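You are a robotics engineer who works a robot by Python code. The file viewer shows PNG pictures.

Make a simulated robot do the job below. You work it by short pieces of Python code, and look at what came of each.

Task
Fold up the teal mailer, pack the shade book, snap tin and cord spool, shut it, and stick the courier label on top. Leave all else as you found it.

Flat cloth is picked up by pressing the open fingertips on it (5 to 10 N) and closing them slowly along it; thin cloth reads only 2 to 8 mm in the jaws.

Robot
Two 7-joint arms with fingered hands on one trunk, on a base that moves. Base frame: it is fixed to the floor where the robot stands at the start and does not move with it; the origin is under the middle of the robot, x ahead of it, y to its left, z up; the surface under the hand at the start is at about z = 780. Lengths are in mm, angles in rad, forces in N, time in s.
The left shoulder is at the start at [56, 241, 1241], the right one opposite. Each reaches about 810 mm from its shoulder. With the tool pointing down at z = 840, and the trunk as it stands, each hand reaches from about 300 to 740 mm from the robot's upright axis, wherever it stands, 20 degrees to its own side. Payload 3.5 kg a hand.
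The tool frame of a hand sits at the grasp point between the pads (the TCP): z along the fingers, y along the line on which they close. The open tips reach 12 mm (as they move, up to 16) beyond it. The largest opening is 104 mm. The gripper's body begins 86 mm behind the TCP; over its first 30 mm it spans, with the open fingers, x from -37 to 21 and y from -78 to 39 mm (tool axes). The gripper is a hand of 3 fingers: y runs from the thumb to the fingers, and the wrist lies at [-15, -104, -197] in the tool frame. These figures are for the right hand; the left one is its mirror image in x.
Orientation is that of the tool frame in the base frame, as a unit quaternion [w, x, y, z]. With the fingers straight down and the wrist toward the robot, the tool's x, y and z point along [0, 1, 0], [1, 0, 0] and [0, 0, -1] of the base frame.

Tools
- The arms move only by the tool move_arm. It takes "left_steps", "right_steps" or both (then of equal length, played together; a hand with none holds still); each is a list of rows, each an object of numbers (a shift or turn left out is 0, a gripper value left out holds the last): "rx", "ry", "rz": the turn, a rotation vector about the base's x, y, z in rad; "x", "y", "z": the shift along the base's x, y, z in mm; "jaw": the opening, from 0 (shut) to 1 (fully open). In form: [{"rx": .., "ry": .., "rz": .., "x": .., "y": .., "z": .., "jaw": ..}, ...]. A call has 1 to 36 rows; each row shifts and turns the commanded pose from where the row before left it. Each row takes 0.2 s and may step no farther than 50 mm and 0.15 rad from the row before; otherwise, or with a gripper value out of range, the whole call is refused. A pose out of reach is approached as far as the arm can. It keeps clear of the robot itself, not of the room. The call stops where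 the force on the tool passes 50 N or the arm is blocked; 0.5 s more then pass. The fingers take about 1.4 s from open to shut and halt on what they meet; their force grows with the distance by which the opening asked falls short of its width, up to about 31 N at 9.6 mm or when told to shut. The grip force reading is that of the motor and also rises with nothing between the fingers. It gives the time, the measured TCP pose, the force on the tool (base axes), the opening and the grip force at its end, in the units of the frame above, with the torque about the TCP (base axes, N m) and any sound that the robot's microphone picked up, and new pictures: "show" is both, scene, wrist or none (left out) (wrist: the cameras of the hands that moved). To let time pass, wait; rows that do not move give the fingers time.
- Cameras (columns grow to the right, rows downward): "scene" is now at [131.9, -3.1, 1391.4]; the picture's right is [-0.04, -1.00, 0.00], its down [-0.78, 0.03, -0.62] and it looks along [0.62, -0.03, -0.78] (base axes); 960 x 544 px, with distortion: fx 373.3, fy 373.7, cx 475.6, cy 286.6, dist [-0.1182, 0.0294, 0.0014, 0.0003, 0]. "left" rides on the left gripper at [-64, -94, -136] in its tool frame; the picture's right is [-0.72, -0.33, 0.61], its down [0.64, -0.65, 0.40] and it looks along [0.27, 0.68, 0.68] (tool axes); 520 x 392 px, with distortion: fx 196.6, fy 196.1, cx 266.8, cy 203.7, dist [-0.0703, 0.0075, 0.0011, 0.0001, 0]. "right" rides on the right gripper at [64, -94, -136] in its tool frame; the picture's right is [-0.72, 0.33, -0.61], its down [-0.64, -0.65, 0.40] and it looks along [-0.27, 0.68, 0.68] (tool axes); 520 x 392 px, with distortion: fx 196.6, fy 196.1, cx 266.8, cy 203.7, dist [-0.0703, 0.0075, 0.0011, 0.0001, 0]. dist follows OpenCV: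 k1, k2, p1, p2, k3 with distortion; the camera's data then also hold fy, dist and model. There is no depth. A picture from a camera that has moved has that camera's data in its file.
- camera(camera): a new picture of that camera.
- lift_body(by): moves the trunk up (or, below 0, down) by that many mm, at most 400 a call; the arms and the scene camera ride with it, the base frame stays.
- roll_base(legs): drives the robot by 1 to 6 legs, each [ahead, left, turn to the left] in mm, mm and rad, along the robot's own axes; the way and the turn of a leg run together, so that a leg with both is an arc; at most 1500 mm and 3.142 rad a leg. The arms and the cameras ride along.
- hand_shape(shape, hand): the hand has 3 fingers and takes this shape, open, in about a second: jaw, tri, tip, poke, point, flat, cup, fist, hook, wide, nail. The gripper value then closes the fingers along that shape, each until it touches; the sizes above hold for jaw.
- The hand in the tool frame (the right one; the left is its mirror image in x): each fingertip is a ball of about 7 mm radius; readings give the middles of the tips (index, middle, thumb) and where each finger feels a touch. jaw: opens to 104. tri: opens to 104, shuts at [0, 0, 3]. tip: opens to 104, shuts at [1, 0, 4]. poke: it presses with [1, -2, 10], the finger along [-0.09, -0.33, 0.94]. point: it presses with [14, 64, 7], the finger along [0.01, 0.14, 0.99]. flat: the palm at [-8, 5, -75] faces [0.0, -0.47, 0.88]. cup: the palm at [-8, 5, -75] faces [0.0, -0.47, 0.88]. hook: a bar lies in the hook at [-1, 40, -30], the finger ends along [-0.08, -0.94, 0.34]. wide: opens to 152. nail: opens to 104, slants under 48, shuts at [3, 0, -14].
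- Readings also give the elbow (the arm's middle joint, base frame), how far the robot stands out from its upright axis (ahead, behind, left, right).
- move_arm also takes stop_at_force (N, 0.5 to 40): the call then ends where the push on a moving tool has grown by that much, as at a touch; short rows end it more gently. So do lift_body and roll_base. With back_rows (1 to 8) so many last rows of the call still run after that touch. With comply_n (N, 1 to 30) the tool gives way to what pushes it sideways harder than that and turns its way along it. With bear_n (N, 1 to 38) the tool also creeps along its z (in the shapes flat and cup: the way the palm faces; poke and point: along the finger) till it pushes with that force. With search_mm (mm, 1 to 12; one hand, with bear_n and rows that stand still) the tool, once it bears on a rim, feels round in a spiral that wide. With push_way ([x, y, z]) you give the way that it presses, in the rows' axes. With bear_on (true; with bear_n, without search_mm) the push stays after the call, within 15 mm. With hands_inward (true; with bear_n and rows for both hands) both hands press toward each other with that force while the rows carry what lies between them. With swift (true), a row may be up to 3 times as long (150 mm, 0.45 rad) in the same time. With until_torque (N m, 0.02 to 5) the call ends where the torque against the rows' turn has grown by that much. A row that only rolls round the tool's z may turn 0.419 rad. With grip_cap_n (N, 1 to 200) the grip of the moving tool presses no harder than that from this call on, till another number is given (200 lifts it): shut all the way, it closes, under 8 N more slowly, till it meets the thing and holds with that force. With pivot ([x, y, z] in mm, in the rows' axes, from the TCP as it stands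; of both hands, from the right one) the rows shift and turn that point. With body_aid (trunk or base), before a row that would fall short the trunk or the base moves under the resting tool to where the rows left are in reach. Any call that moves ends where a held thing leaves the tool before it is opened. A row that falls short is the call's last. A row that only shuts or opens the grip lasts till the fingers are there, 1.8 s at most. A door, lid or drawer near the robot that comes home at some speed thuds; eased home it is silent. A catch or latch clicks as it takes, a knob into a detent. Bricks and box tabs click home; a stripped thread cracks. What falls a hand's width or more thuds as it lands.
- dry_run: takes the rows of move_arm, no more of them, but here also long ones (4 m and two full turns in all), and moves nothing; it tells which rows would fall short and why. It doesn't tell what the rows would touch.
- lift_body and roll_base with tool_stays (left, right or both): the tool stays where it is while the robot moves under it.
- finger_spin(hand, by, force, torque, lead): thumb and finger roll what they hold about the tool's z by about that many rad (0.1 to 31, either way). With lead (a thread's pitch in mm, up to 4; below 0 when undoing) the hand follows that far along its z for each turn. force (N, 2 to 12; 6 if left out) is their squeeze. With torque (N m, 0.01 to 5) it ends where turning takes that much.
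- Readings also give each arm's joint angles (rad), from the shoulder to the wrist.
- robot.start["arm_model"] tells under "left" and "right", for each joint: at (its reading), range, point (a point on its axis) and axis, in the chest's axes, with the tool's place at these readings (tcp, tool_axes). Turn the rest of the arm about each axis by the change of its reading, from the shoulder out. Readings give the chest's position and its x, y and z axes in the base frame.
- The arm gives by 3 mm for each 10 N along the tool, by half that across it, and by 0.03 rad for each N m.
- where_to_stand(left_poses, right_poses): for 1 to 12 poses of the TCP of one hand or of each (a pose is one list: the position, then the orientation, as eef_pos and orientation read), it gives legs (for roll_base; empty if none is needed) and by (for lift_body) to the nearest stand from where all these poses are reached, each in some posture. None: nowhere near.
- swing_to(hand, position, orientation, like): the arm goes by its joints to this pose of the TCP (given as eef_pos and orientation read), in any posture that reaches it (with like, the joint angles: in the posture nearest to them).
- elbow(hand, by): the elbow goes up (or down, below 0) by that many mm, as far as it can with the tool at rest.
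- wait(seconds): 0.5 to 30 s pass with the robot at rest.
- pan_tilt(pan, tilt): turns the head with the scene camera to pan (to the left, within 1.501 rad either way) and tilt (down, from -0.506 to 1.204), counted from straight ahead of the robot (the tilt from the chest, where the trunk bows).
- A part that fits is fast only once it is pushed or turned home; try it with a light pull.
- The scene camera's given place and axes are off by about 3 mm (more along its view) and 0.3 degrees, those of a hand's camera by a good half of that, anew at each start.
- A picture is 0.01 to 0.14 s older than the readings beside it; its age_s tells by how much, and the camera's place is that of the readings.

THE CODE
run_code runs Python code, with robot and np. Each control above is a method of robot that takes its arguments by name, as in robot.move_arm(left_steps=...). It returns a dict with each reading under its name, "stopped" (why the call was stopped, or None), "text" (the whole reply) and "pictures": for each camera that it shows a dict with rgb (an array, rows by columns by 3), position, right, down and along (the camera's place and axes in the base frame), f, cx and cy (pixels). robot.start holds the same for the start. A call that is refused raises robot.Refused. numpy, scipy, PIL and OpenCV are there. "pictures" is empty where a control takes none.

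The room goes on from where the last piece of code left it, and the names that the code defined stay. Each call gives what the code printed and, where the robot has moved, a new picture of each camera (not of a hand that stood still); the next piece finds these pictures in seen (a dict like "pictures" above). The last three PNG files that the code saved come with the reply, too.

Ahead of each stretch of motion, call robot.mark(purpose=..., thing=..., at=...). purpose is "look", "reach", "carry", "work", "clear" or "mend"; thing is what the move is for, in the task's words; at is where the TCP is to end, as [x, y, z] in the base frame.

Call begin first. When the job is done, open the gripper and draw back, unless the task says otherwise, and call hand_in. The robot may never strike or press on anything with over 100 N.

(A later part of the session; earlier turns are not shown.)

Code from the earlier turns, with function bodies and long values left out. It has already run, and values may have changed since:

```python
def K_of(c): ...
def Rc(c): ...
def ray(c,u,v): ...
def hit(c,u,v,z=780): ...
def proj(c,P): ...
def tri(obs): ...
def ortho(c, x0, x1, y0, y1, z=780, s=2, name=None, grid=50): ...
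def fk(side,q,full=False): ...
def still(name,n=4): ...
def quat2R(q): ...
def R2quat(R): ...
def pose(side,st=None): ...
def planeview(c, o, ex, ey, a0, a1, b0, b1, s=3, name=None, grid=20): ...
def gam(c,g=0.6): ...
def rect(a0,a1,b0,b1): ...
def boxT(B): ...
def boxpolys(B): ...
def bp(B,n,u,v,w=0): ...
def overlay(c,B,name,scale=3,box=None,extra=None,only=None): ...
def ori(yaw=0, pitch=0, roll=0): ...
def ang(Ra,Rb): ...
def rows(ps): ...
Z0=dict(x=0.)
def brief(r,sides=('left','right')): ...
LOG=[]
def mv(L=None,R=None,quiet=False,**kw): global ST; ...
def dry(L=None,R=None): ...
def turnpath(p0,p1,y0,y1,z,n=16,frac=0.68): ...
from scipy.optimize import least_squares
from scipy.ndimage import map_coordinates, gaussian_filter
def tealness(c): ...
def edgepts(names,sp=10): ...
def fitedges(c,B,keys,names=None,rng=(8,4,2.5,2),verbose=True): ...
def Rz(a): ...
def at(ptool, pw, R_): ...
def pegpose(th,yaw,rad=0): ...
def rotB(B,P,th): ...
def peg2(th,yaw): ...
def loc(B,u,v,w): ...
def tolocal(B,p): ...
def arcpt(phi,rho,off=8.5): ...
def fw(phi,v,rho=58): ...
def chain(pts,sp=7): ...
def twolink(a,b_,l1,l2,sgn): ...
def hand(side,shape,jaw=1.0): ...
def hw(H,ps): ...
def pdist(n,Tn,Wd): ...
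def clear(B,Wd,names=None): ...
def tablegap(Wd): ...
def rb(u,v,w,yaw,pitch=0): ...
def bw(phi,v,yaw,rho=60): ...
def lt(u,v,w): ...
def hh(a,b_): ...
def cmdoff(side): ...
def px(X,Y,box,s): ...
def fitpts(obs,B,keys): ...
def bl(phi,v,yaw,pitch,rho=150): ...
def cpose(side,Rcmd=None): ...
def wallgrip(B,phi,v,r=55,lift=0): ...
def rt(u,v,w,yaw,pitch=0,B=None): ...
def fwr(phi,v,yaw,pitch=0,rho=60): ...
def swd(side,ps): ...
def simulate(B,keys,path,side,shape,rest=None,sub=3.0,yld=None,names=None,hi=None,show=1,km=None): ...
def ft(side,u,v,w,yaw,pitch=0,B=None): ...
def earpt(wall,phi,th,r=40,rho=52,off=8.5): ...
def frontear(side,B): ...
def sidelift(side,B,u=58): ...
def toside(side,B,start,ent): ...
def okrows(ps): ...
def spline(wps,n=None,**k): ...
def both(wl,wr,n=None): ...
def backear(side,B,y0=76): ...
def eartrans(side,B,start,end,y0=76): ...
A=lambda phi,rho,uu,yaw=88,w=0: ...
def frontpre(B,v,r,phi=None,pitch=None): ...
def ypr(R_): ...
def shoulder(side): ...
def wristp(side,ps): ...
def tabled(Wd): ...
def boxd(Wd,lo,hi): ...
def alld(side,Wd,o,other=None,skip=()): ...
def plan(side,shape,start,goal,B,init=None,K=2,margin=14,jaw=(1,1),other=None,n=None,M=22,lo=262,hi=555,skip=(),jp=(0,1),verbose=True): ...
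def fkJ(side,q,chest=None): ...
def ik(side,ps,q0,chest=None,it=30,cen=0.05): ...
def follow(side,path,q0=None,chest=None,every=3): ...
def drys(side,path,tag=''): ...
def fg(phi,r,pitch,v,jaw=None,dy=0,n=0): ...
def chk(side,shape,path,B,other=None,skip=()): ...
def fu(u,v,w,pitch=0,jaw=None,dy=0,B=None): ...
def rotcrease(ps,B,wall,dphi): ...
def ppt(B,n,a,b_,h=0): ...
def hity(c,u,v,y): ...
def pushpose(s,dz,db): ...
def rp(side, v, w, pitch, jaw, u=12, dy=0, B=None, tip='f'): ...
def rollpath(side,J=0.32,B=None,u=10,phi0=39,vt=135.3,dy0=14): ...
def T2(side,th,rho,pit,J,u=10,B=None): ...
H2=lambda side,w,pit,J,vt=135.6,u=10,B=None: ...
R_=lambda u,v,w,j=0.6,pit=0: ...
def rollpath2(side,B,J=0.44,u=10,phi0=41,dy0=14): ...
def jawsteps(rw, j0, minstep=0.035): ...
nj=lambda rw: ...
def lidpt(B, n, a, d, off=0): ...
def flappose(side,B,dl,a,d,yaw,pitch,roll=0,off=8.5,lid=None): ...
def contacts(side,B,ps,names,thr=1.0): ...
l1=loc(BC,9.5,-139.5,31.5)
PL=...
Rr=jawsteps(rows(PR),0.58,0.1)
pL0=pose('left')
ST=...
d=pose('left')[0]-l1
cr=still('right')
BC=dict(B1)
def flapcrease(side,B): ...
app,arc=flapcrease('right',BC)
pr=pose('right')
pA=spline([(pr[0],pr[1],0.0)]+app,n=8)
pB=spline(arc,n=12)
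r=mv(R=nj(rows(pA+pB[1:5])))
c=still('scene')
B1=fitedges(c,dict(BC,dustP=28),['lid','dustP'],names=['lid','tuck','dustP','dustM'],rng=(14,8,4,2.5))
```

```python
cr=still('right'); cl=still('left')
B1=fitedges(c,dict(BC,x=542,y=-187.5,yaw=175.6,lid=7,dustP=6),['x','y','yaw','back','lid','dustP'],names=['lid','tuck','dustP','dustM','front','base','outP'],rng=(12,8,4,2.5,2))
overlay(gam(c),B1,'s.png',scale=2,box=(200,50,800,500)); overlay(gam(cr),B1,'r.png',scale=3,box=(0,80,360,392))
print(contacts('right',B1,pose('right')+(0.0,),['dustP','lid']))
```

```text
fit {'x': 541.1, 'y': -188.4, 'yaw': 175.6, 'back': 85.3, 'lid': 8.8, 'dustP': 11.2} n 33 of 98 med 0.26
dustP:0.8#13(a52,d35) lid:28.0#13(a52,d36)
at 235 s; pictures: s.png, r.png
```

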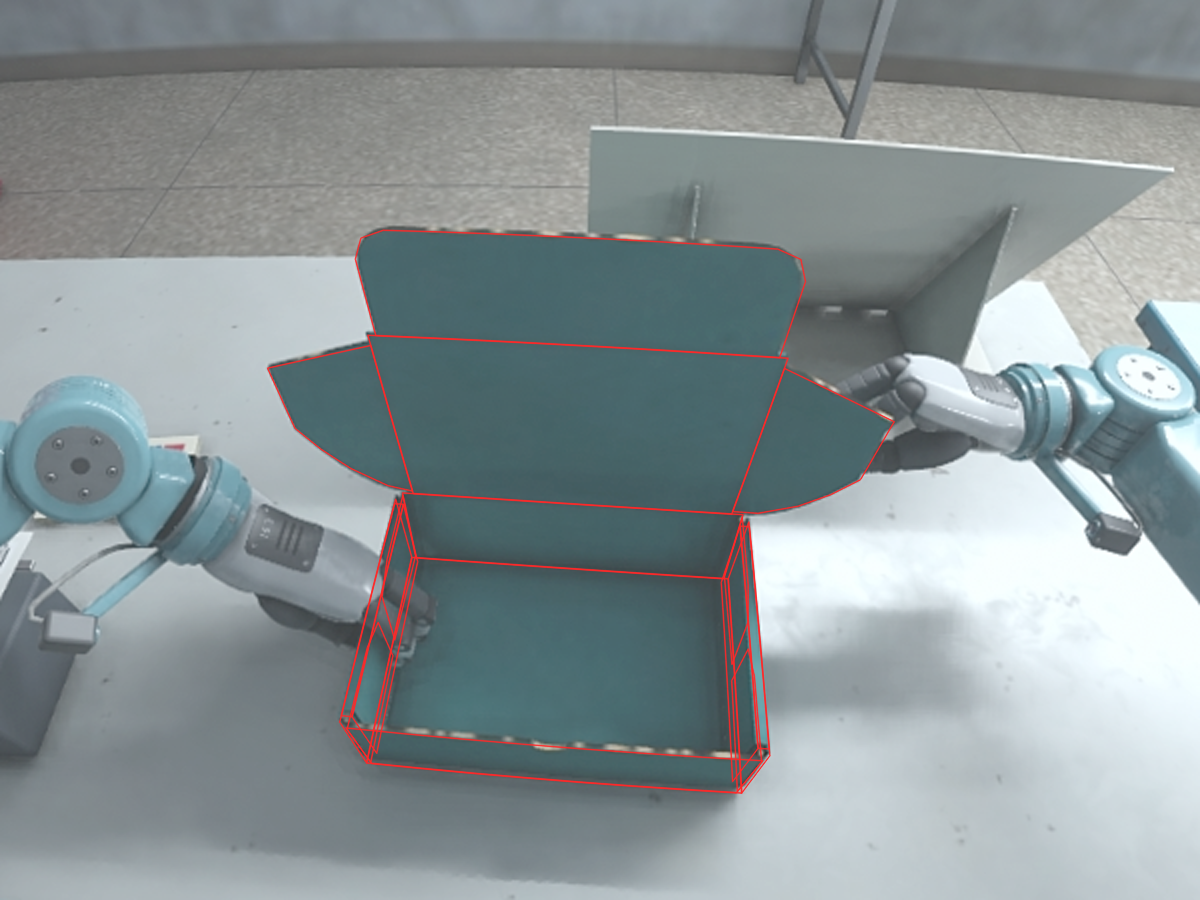

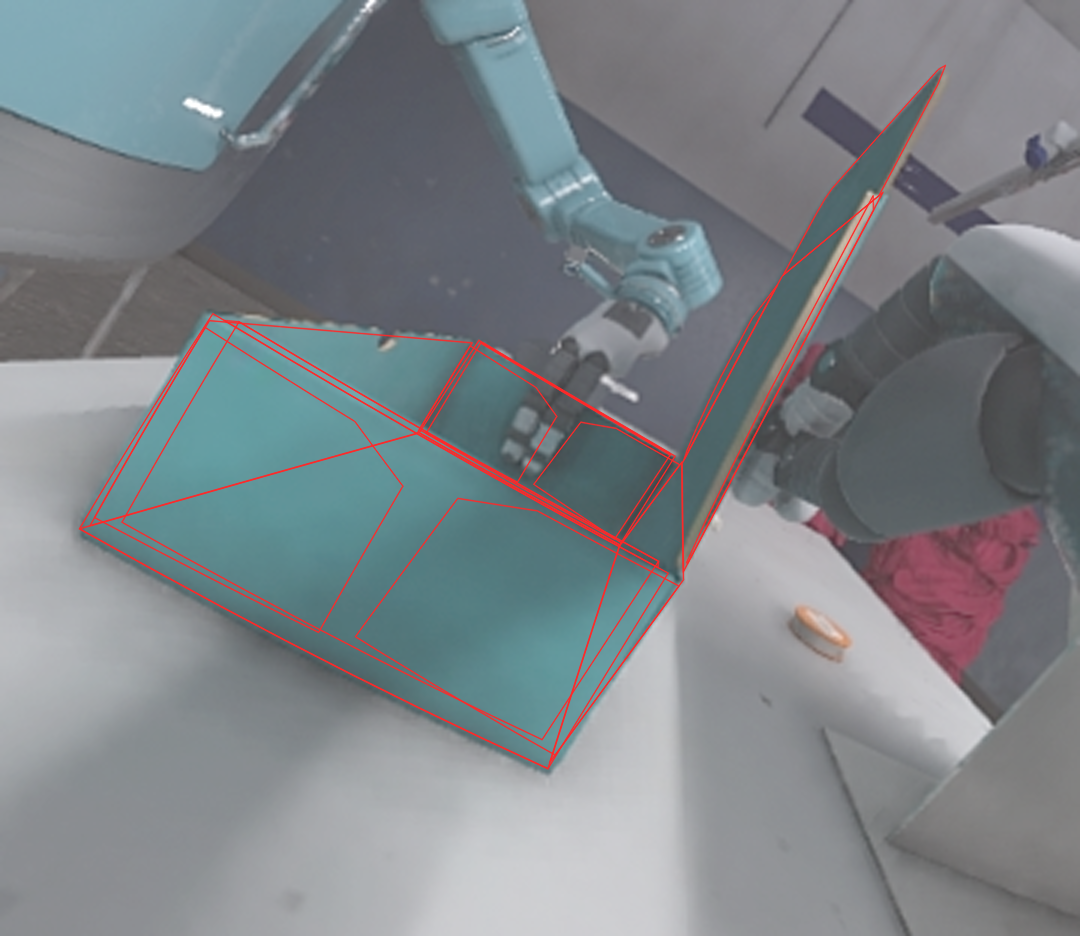

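```python
BC.update(x=542,y=-188,yaw=176.0,back=85,lid=5.5,dustP=4)
def edgepose(side,B,dl,a,d,yaw,pitch,pt=(14.5,11,-14),off=1.5,lid=None):
    sg=1 if side=='right' else -1; n='dustP' if sg>0 else 'dustM'; Bq=dict(B); Bq[n]=dl
    if lid is not None: Bq['lid']=lid
    R_=ori(B['yaw']-180+sg*yaw,pitch); p,_=at((pt[0]*sg,pt[1],pt[2]),lidpt(Bq,n,a,d,off),R_); return (p,R_,0.0)
def edgearc(side,B,d0=4):
    E=lambda dl,d=68,yaw=60,**k: edgepose(side,B,dl,80,d,yaw,58,**k)
    return [E(d0,71,off=5),E(d0+4,67.5,lid=B['lid']+2),E(28,66.5,lid=B['lid']+3),E(48,67,lid=B['lid']+2),E(68,67),E(86,66,62),E(100,65,64)]
arc=edgearc('right',BC); pr=pose('right')
mid=(pr[0]*0.45+arc[0][0]*0.55+np.array([14.,-6,0]),ori(76,55),0.0)
pA=spline([(pr[0],pr[1],0.0),mid,arc[0]],n=6); pB=spline(arc,n=13)
for p in pA: print(contacts('right',BC,p,['dustP']))
Bq=dict(BC); 
for i in range(0,13,2):
    Bq,_=simulate(Bq,['dustP'],pB[i:i+3],'right','jaw',rest={'dustP':0},yld={'dustP':200},show=0); print(round(Bq['dustP']),contacts('right',Bq,pB[min(i+2,13)],['dustP','lid','topP']))
drys('right',pA+pB[1:])
```

```text
dustP:-7.9#13(a52,d38)
dustP:-1.5#13(a54,d42)
dustP:7.3#20(a97,d71)
dustP:8.7#19(a98,d70)
dustP:8.1#19(a100,d73)
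dustP:4.6#19(a103,d76)
dustP:1.3#19(a104,d76)
16 dustP:-0.0#19(a103,d71) lid:50.8#13(a67,d59) topP:71.4#25(a-71,d32)
32 dustP:-0.1#18(a101,d63) lid:48.1#13(a66,d53) topP:65.5#25(a-89,d38)
50 dustP:-0.2#18(a101,d62) lid:46.2#0(a65,d51) topP:58.0#25(a-106,d49)
70 dustP:-0.3#13(a67,d52) lid:37.4#5(a103,d37) topP:50.6#25(a-116,d65)
91 dustP:-0.3#13(a67,d51) lid:29.3#5(a104,d18) topP:46.0#25(a-121,d84)
112 dustP:-0.4#13(a67,d53) lid:25.3#5(a104,d-2) topP:46.2#25(a-122,d104)
118 dustP:-0.3#5(a104,d34) lid:24.4#5(a104,d-7) topP:47.1#25(a-121,d108)
 every row is in reach
at 235 s; pictures: scene
```

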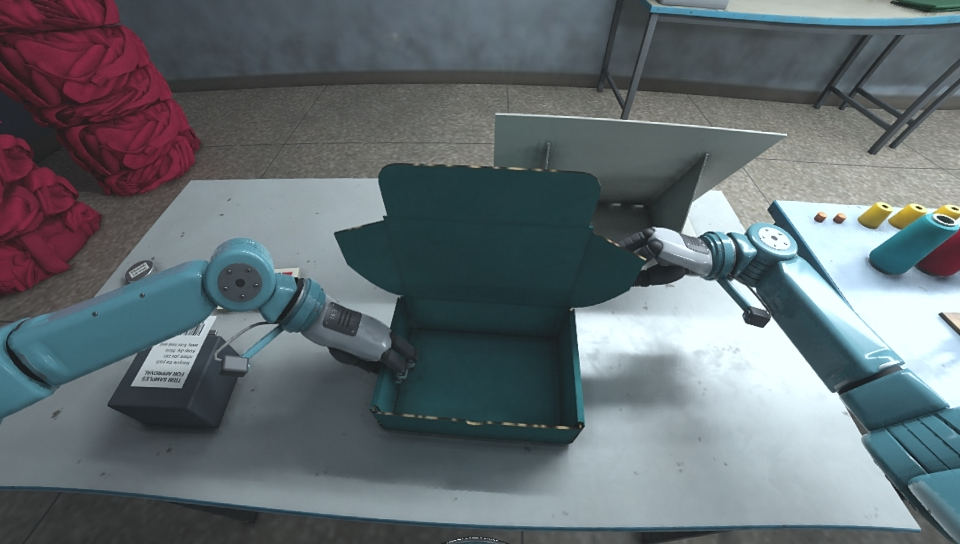

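```python
def edgearc(side,B,d0=4):
    E=lambda dl,d=68,yaw=60,a=68,**k: edgepose(side,B,dl,a,d,yaw,58,**k)
    return [E(d0,72,off=6),E(d0+3,67.5,lid=B['lid']+1.5,off=3),E(24,65.5,lid=B['lid']+2,off=3),E(46,66,lid=B['lid']+1.5,a=70),E(66,66,a=73),E(80,66,62,a=75),E(91,65,64,a=76)]
arc=edgearc('right',BC); pr=pose('right')
mid=(pr[0]*0.45+arc[0][0]*0.55+np.array([13.,-6,0]),ori(76,55),0.0)
pA=spline([(pr[0],pr[1],0.0),mid,arc[0]],n=6); pB=spline(arc,n=13)
robot.mark(purpose='work',thing='teal mailer',at=[float(x) for x in pose('left')[0]])
r=mv(L=[Z0]*2,bear_n=33,bear_on=True,quiet=True)
robot.mark(purpose='work',thing='teal mailer right dust flap',at=[float(x) for x in pB[-1][0]])
r=mv(R=nj(rows(pA+pB[1:7])))
c=still('scene'); B1=fitedges(c,dict(BC,dustP=45,lid=7),['x','y','yaw','lid','dustP'],names=['lid','tuck','dustP','dustM','front','base'],rng=(12,8,4,2.5))
overlay(gam(c),B1,'s.png',scale=2,box=(200,50,800,500))
```

```text
t 239.5 stopped: None
left [544.  -46.8 793.2] z-axis [-0.01, -0.05, -1.0] y-axis [-0.04, -1.0, 0.05] F [-3.0, 7.6, 28.5] M [-0.69, 0.26, -0.09] w 16.7 g 31.1 q [1.05, 0.93, -1.23, 1.97, 1.58, -0.97, -0.8] elbow [393.8, 284.9, 1013.3]
right [ 589.9 -358.2  911.3] z-axis [0.47, 0.71, -0.52] y-axis [0.29, 0.43, 0.85] F [1.1, -1.5, 0.4] M [0.01, -0.02, 0.03] w 0.0 g 16.2 q [-0.04, 0.8, -0.07, 2.04, 2.4, -0.6, -1.59] elbow [212.6, -639.2, 926.9]
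  >> left_still pressing with: 33
  >> left_touch: [[-7.7, 23.3, 6.6], [11.2, 23.0, 3.8], [2.1, 12.1, 1.0]]
  >> right joints allow a turn about the tool's z of: [1.222, -3.142]
fit {'x': 531.3, 'y': -181.2, 'yaw': 173.3, 'lid': 2.6, 'dustP': 3.7} n 19 of 98 med 0.34
at 240 s; pictures: scene, right, left, s.png
```

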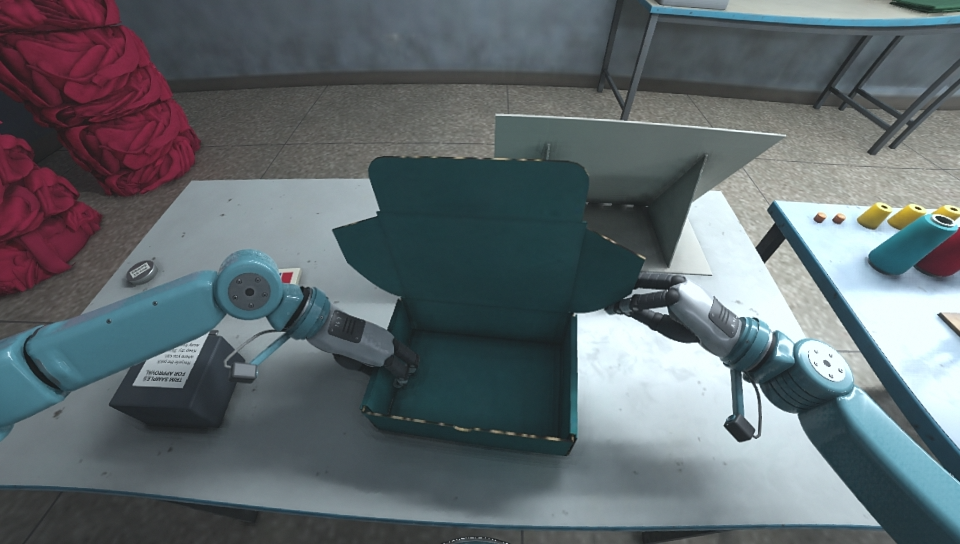

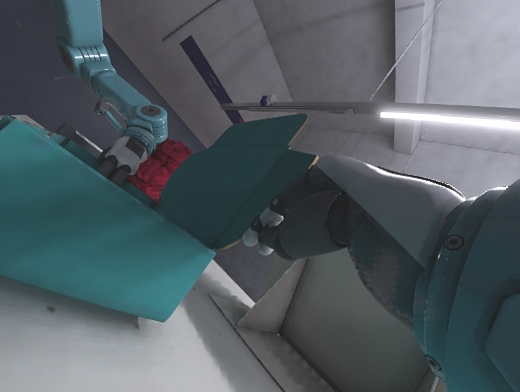

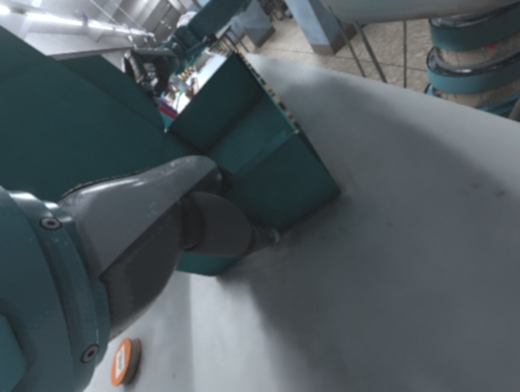

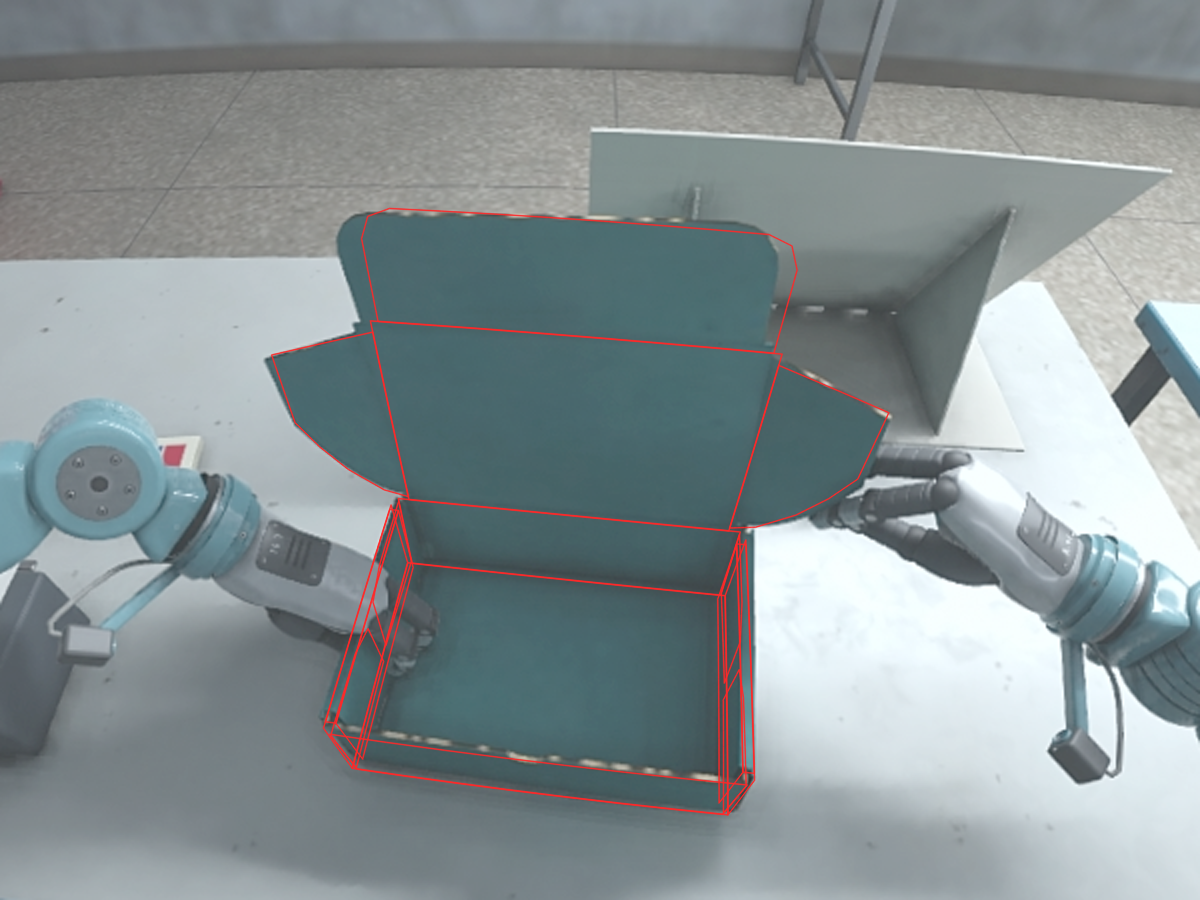

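```python
cr=still('right'); cl=still('left')
def fitm(cams,B,keys,names,rng=(10,6,4,2.5,2),verbose=True):
    B=dict(B); E=edgepts(names); Ts=[tealness(c_) for c_ in cams]
    def mk(b):
        b=dict(b); b['tilt']=[b.get('tu',0),b.get('tv',0),0]; return b
    def pts(B,off=0,tan=0):
        o=boxT(mk(B)); return np.array([o[n][0]@np.array([*(p+nr*off+np.array([-nr[1],nr[0]])*tan),0.])+o[n][1] for n,p,nr in E])
    for R_ in rng:
        D=[]
        for c_,Tn in zip(cams,Ts):
            P0=pts(B); uv=proj(c_,P0); uo=proj(c_,pts(B,3))-uv; tg=proj(c_,pts(B,0,3))-uv
            nn=np.c_[-tg[:,1],tg[:,0]]; nn/=np.linalg.norm(nn,axis=1)[:,None]+1e-9; nn*=np.sign((nn*uo).sum(1))[:,None]
            ds=np.arange(-R_,R_+.01,.25); Q=uv[:,None]+ds[None,:,None]*nn[:,None]
            f=lambda d: map_coordinates(Tn,[(Q+d*nn[:,None])[...,1],(Q+d*nn[:,None])[...,0]],order=1,mode='nearest')
            g=f(-1)-f(1); k=g.argmax(1); H_,W_=Tn.shape
            ok=(g.max(1)>0.2)&(k>0)&(k<len(ds)-1)&(uv[:,0]>3)&(uv[:,0]<W_-4)&(uv[:,1]>3)&(uv[:,1]<H_-4)&((P0-c_['position'])@np.array(c_['along'])>30)
            D.append((c_,uv+ds[k][:,None]*nn,nn,ok))
        def res(x):
            b=dict(B); b.update(zip(keys,x)); P_=pts(b); return np.concatenate([((proj(c_,P_)-t)*nn).sum(1)[ok] for c_,t,nn,ok in D]+[0.02*(np.array(x)-x0)])
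        x0=np.array([B.get(k_,0) for k_ in keys],float); s=least_squares(res,x0,loss='cauchy',f_scale=0.7); B.update(zip(keys,map(float,s.x)))
    if verbose: print('fit',{k:round(B[k],1) for k in keys},'n',[int(d[3].sum()) for d in D],'med',round(float(np.median(np.abs(s.fun))),2))
    return mk(B)
B1=fitm([c,cr],dict(BC,x=533,y=-184,yaw=173.3,z=789,tu=3,tv=0,dustP=22,lid=4),['x','y','z','yaw','tu','tv','lid','dustP'],['lid','tuck','dustP','dustM','front','base','outP'],rng=(14,10,6,4,2.5))
overlay(gam(c),B1,'s.png',scale=2,box=(200,50,800,500)); overlay(gam(cr),B1,'r.png',scale=3,box=(0,80,360,392))
print(contacts('right',B1,pose('right')+(0.0,),['dustP','lid']), ST['right_fingertips'],ST['left_fingertips'])
```

```text
fit {'x': 527.4, 'y': -182.3, 'z': 791.6, 'yaw': 171.5, 'tu': 3.6, 'tv': -1.1, 'lid': 6.2, 'dustP': 11.6} n [19, 44] med 0.19
dustP:-10.8#19(a74,d67) lid:41.4#13(a38,d50) [[6.6, -1.5, 1.9], [-12.3, 1.1, 2.4], [-2.0, 8.9, -1.7]] [[-5.8, 25.5, 3.4], [10.9, 27.5, 3.3], [1.2, 6.8, 0.0]]
at 240 s; pictures: s.png, r.png
```

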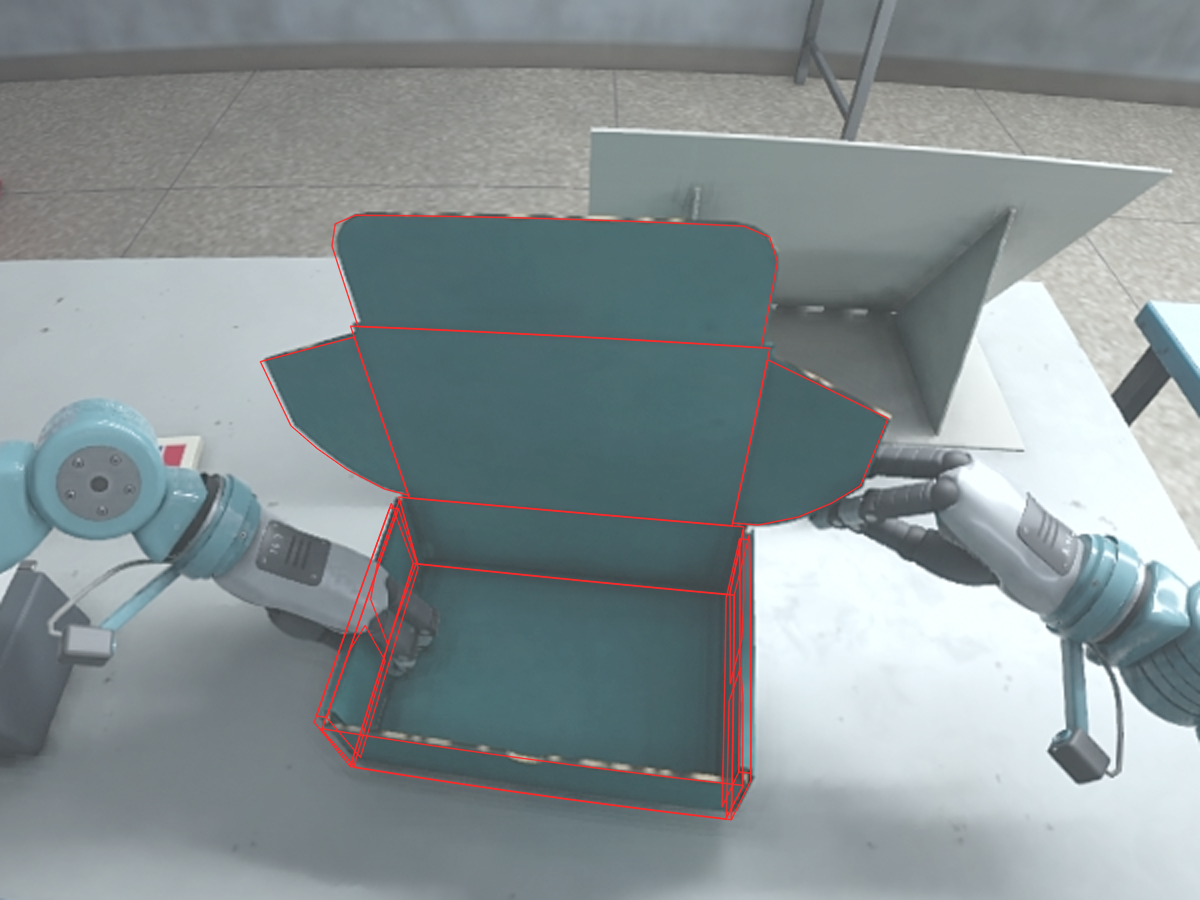

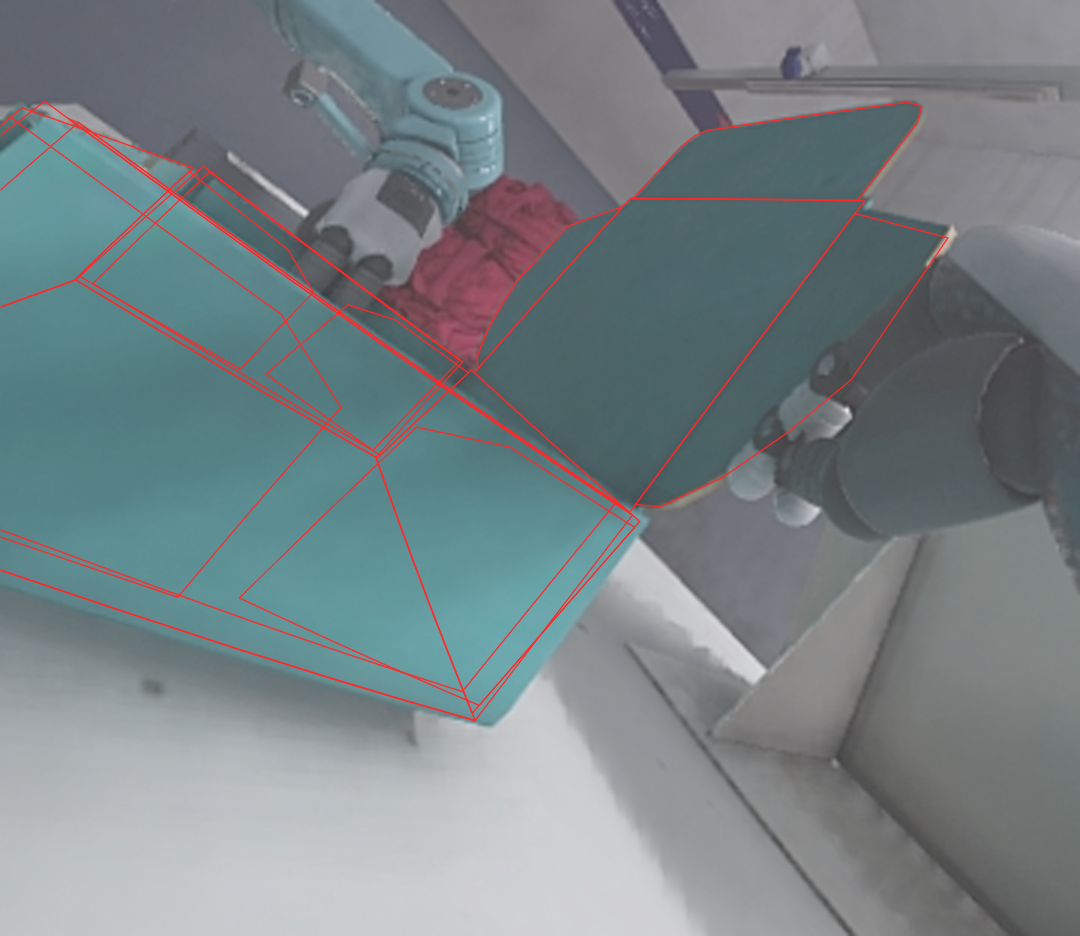

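```python
pl,pr=pose('left'),pose('right'); Rl=ori(-92.3,2); cL=cpose('left',Rl); print(cL[0],pl[0])
Bg=dict(BC,x=543,y=-186,yaw=176.5,dustP=3,lid=4.5,z=782.6)
a0=edgepose('right',Bg,3,70,76,60,58,off=10)
PR=spline([pr,a0[:2]],n=5)
l1=np.array([544.,-46.5,797.5])
PL=[cL,(cL[0]*0.45+l1*0.55,Rl),(l1,Rl),(l1+[0,0,0.5],Rl),(l1+[0,0,0.5],Rl),(l1+[0,0,0.5],Rl)]
Lr=rows(PL)+[dict(jaw=0.58)]; Rr=rows(PR); Rr[2]['jaw']=0.05
up_=spline([(l1+[0,0,0.5],Rl),(l1+[0,-9,32],Rl),(l1+[0,-24,84],Rl),(l1+[-2,-62,100],ori(-76,0))],n=8)
robot.mark(purpose='mend',thing='teal mailer',at=[float(x) for x in up_[-1][0]])
r=mv(L=Lr+rows(up_),R=Rr); print(r['right_fingertips'])
c=still('scene'); cr=still('right')
B1=fitm([c,cr],Bg,['x','y','yaw','back','lid','dustP'],['lid','tuck','dustP','dustM','front','base','outP'],rng=(14,10,6,4,2.5))
overlay(gam(c),B1,'s.png',scale=2,box=(200,50,800,500)); overlay(gam(cr),B1,'r.png',scale=3,box=(0,80,360,392))
```

```text
[544.4 -44.9 779.2] [544.  -46.8 793.2]
t 244.0 stopped: None
left [ 541.6 -109.   897.5] z-axis [-0.01, -0.0, -1.0] y-axis [0.24, -0.97, -0.0] F [-0.4, -0.1, 0.4] M [-0.03, 0.0, 0.03] w 60.4 g 0.1 q [1.29, 0.8, -1.2, 2.22, 1.33, -1.13, 0.0] elbow [440.9, 254.0, 1043.9]
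right [ 641.6 -384.6  912.4] z-axis [0.47, 0.7, -0.53] y-axis [0.3, 0.44, 0.85] F [0.0, -1.1, 0.2] M [0.02, 0.0, 0.0] w 2.1 g 0.0 q [0.18, 0.82, -0.14, 1.84, 2.42, -0.69, -1.55] elbow [260.0, -639.6, 926.6]
  >> left joints allow a turn about the tool's z of: [3.316, -2.443]
  >> right joints allow a turn about the tool's z of: [1.222, -2.618]
[[5.9, -2.7, 0.2], [-12.0, 4.2, 1.1], [-0.7, 8.8, -4.2]]
fit {'x': 539.8, 'y': -187.1, 'yaw': 177.0, 'back': 85.9, 'lid': 3.2, 'dustP': 6.2} n [33, 49] med 0.26
at 244 s; pictures: scene, right, left, s.png, r.png
```

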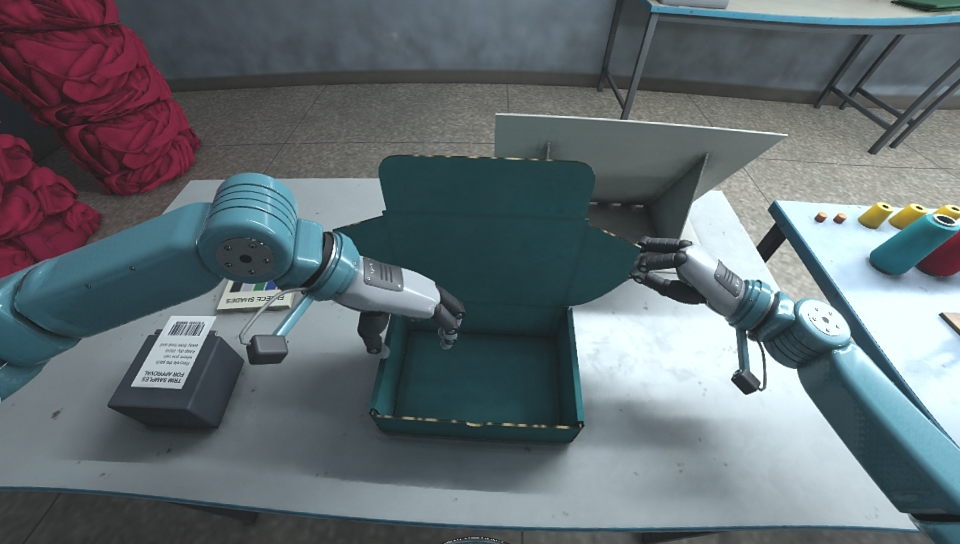

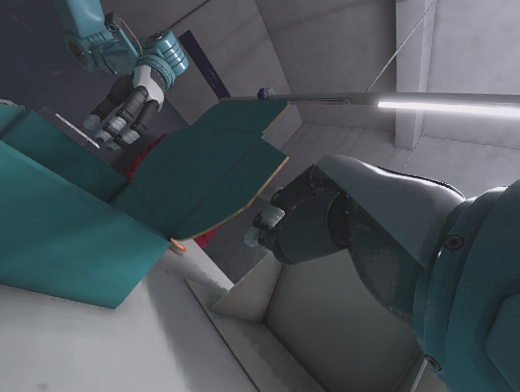

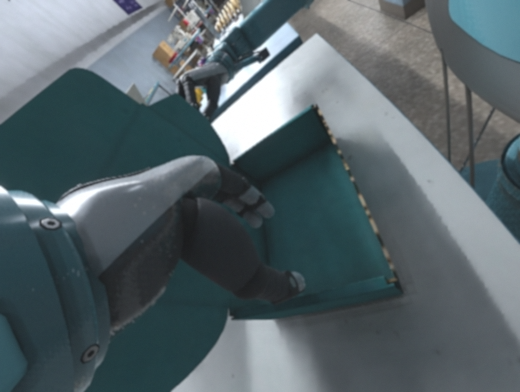

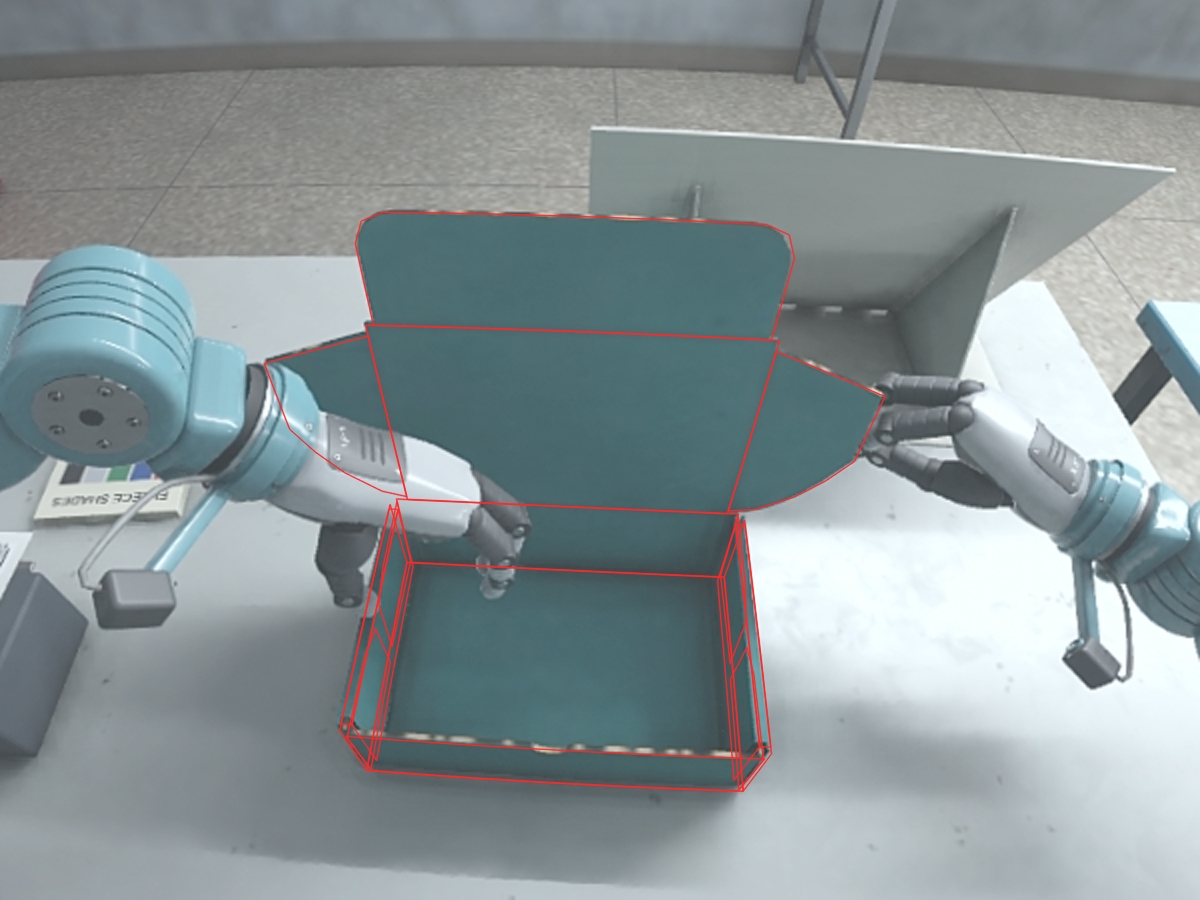

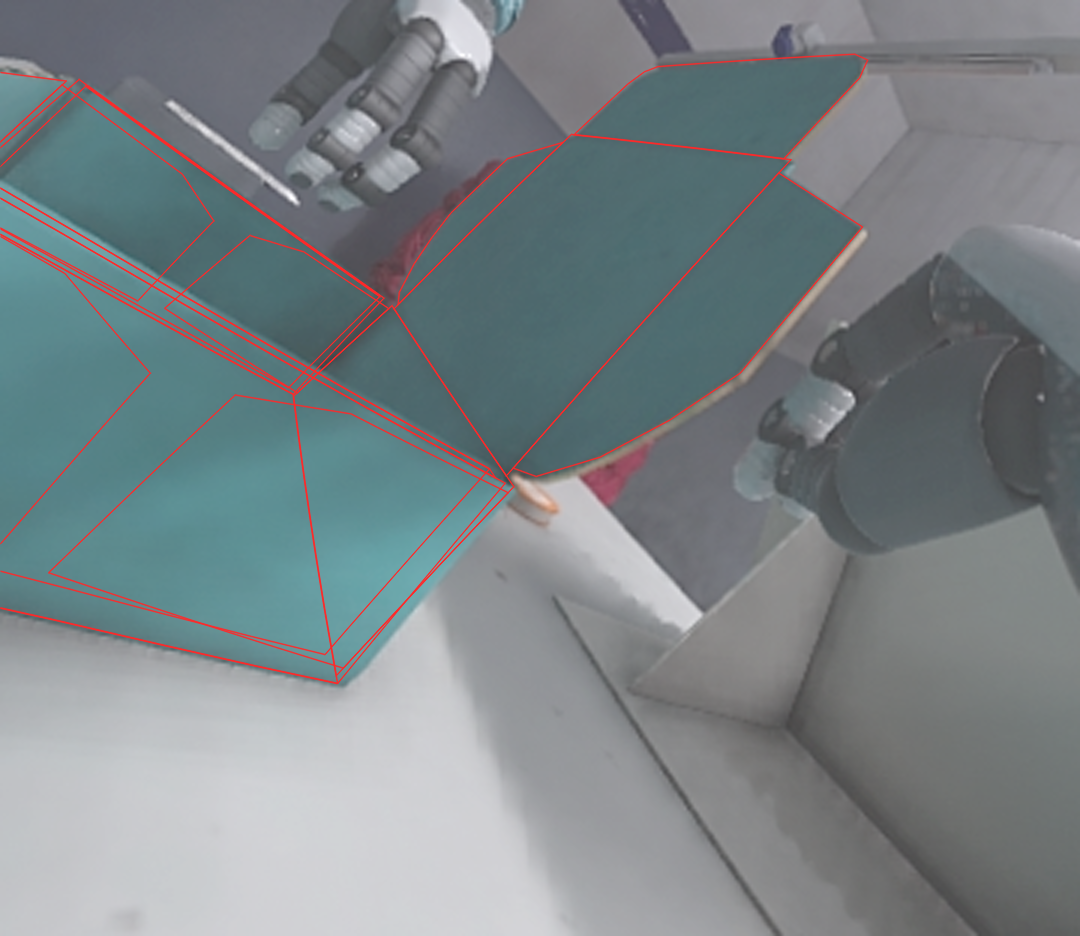

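```python
BC={k:v for k,v in B1.items() if k not in('tilt','tu','tv')}
pl=pose('left'); Ra=ori(BC['yaw']-180-52,0)
dn=spline([pl,(loc(BC,4,-30,88),ori(-62,0)),(loc(BC,4,-12,48),Ra),(loc(BC,4,-10,16),Ra)],n=7)
chk('left','jaw',[(p[0],p[1],0.58) for p in dn],BC)
robot.mark(purpose='reach',thing='teal mailer floor',at=[float(x) for x in dn[-1][0]])
r=mv(L=rows(dn),R=[dict(jaw=0.2),Z0],quiet=True)
r=mv(L=[Z0]*5,bear_n=27,bear_on=True); print(r['right_fingertips'])
def edgearc(side,B,d0=5):
    E=lambda dl,d=68,yaw=62,a=72,**k: edgepose(side,B,dl,a,d,yaw,60,pt=(14.5,21,-14),**k)[:2]+(0.2,)
    return [E(d0,72,off=6),E(d0+3,67.5,lid=B['lid']+1.5,off=3),E(24,65.5,lid=B['lid']+2.5,off=3),E(46,66,lid=B['lid']+2,a=73),E(66,66,a=75),E(80,66,64,a=77),E(91,65,66,a=78)]
arc=edgearc('right',BC); pr=pose('right'); pB=spline([(pr[0],pr[1],0.2)]+arc,n=15)
Bq=dict(BC)
for i in range(0,15,3):
    Bq,_=simulate(Bq,['dustP'],pB[i:i+4],'right','jaw',rest={'dustP':0},yld={'dustP':200},show=0); print(round(Bq['dustP']),contacts('right',Bq,pB[i+3],['dustP','lid','topP']))
```

```text
topM:26/311 topM:28/308 topM:33/304 topM:42/302 lid:39/303 lid:35/311 base:17/320 base:4/326
t 247.8 stopped: None
left [ 538.5 -179.9  795.1] z-axis [0.01, -0.0, -1.0] y-axis [0.57, -0.82, 0.01] F [-2.6, 3.2, 28.6] M [0.06, 0.16, 0.05] w 60.4 g 0.1 q [1.05, 0.55, -1.37, 2.13, 0.63, -1.15, 0.56] elbow [442.0, 190.2, 968.2]
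right [ 640.1 -385.4  912.8] z-axis [0.46, 0.71, -0.53] y-axis [0.29, 0.44, 0.85] F [0.2, -0.3, 0.9] M [0.0, -0.02, 0.0] w 20.1 g 0.0 q [0.18, 0.81, -0.14, 1.84, 2.42, -0.69, -1.55] elbow [258.9, -643.1, 929.7]
  >> left_mean force: [-0.51, 2.07, 18.99]
  >> left_still pressing with: 27
  >> left_touch: [[-9.6, 36.9, 11.8], [9.0, 35.7, 12.2], [-4.0, -44.7, 11.5]]
  >> right_mean force: [0.17, 0.01, 0.1]
  >> left joints allow a turn about the tool's z of: [3.665, -1.222]
[[7.2, 17.2, 3.8], [-11.3, 17.6, 3.7], [0.2, -18.7, 3.5]]
5 dustP:-0.0#18(a96,d74) lid:55.6#13(a60,d63) topP:69.8#25(a-63,d19)
29 dustP:-0.1#18(a95,d68) lid:46.1#13(a59,d53) topP:57.9#25(a-89,d29)
53 dustP:-0.2#13(a60,d52) lid:41.8#0(a60,d46) topP:45.2#25(a-111,d44)
84 dustP:-0.3#13(a64,d50) lid:31.3#0(a65,d21) topP:31.7#25(a-123,d68)
108 dustP:-0.4#13(a66,d52) lid:27.6#0(a67,d-1) topP:27.8#25(a-125,d90)
at 248 s; pictures: scene, right, left
```

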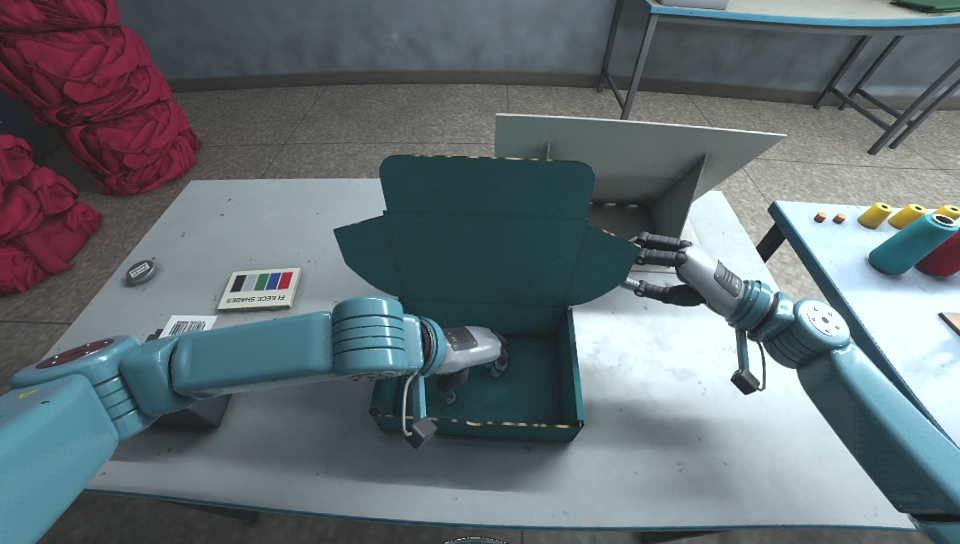

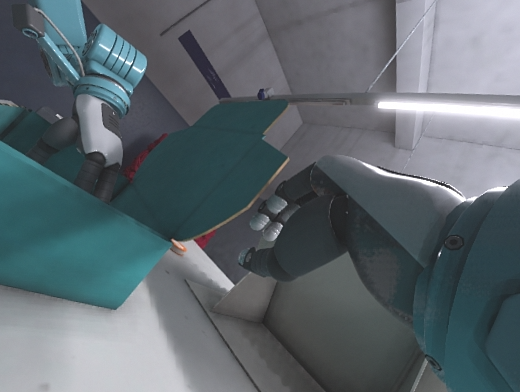

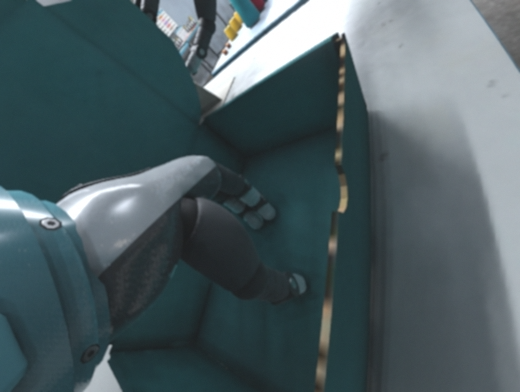

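```python
robot.mark(purpose='work',thing='teal mailer right dust flap',at=[float(x) for x in pB[-1][0]])
r=mv(R=nj(rows(pB[:10]))); print(r['right_fingertips'])
c=still('scene'); cr=still('right')
B1=fitm([c,cr],dict(BC,dustP=42,lid=6),['x','y','yaw','lid','dustP'],['lid','tuck','dustP','dustM','front','base','outP'],rng=(14,10,6,4,2.5))
overlay(gam(c),B1,'s.png',scale=2,box=(200,50,800,500)); overlay(gam(cr),B1,'r.png',scale=3,box=(0,80,360,392))
print(contacts('right',B1,pose('right')+(0.2,),['dustP','lid']))
```

```text
t 250.1 stopped: None
left [ 538.  -180.3  795. ] z-axis [0.0, 0.0, -1.0] y-axis [0.57, -0.82, 0.0] F [-0.1, 1.9, 27.2] M [0.2, 0.3, -0.05] w 55.0 g 0.6 q [1.05, 0.54, -1.37, 2.13, 0.63, -1.16, 0.57] elbow [444.1, 191.2, 964.2]
right [ 584.5 -353.3  906.7] z-axis [0.45, 0.74, -0.5] y-axis [0.26, 0.43, 0.86] F [2.7, -2.1, -0.5] M [-0.01, 0.04, -0.06] w 19.7 g 0.1 q [-0.02, 0.78, -0.08, 2.0, 2.42, -0.67, -1.64] elbow [213.7, -631.3, 921.3]
  >> left_still pressing with: 27
  >> left_touch: [[-9.5, 34.8, 12.2], [8.1, 33.2, 12.5], [-2.6, -39.9, 11.5]]
  >> right_touch: [[10.3, 17.1, 10.9], -, -]
  >> right joints allow a turn about the tool's z of: [1.396, -2.967]
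[[6.5, 16.1, 3.4], [-11.3, 17.6, 3.7], [0.2, -18.7, 3.5]]
fit {'x': 541.8, 'y': -187.6, 'yaw': 177.2, 'lid': 9.7, 'dustP': 43.9} n [27, 48] med 0.47
dustP:-5.4#13(a63,d47) lid:38.5#0(a62,d44)
at 250 s; pictures: scene, right, left, s.png, r.png
```

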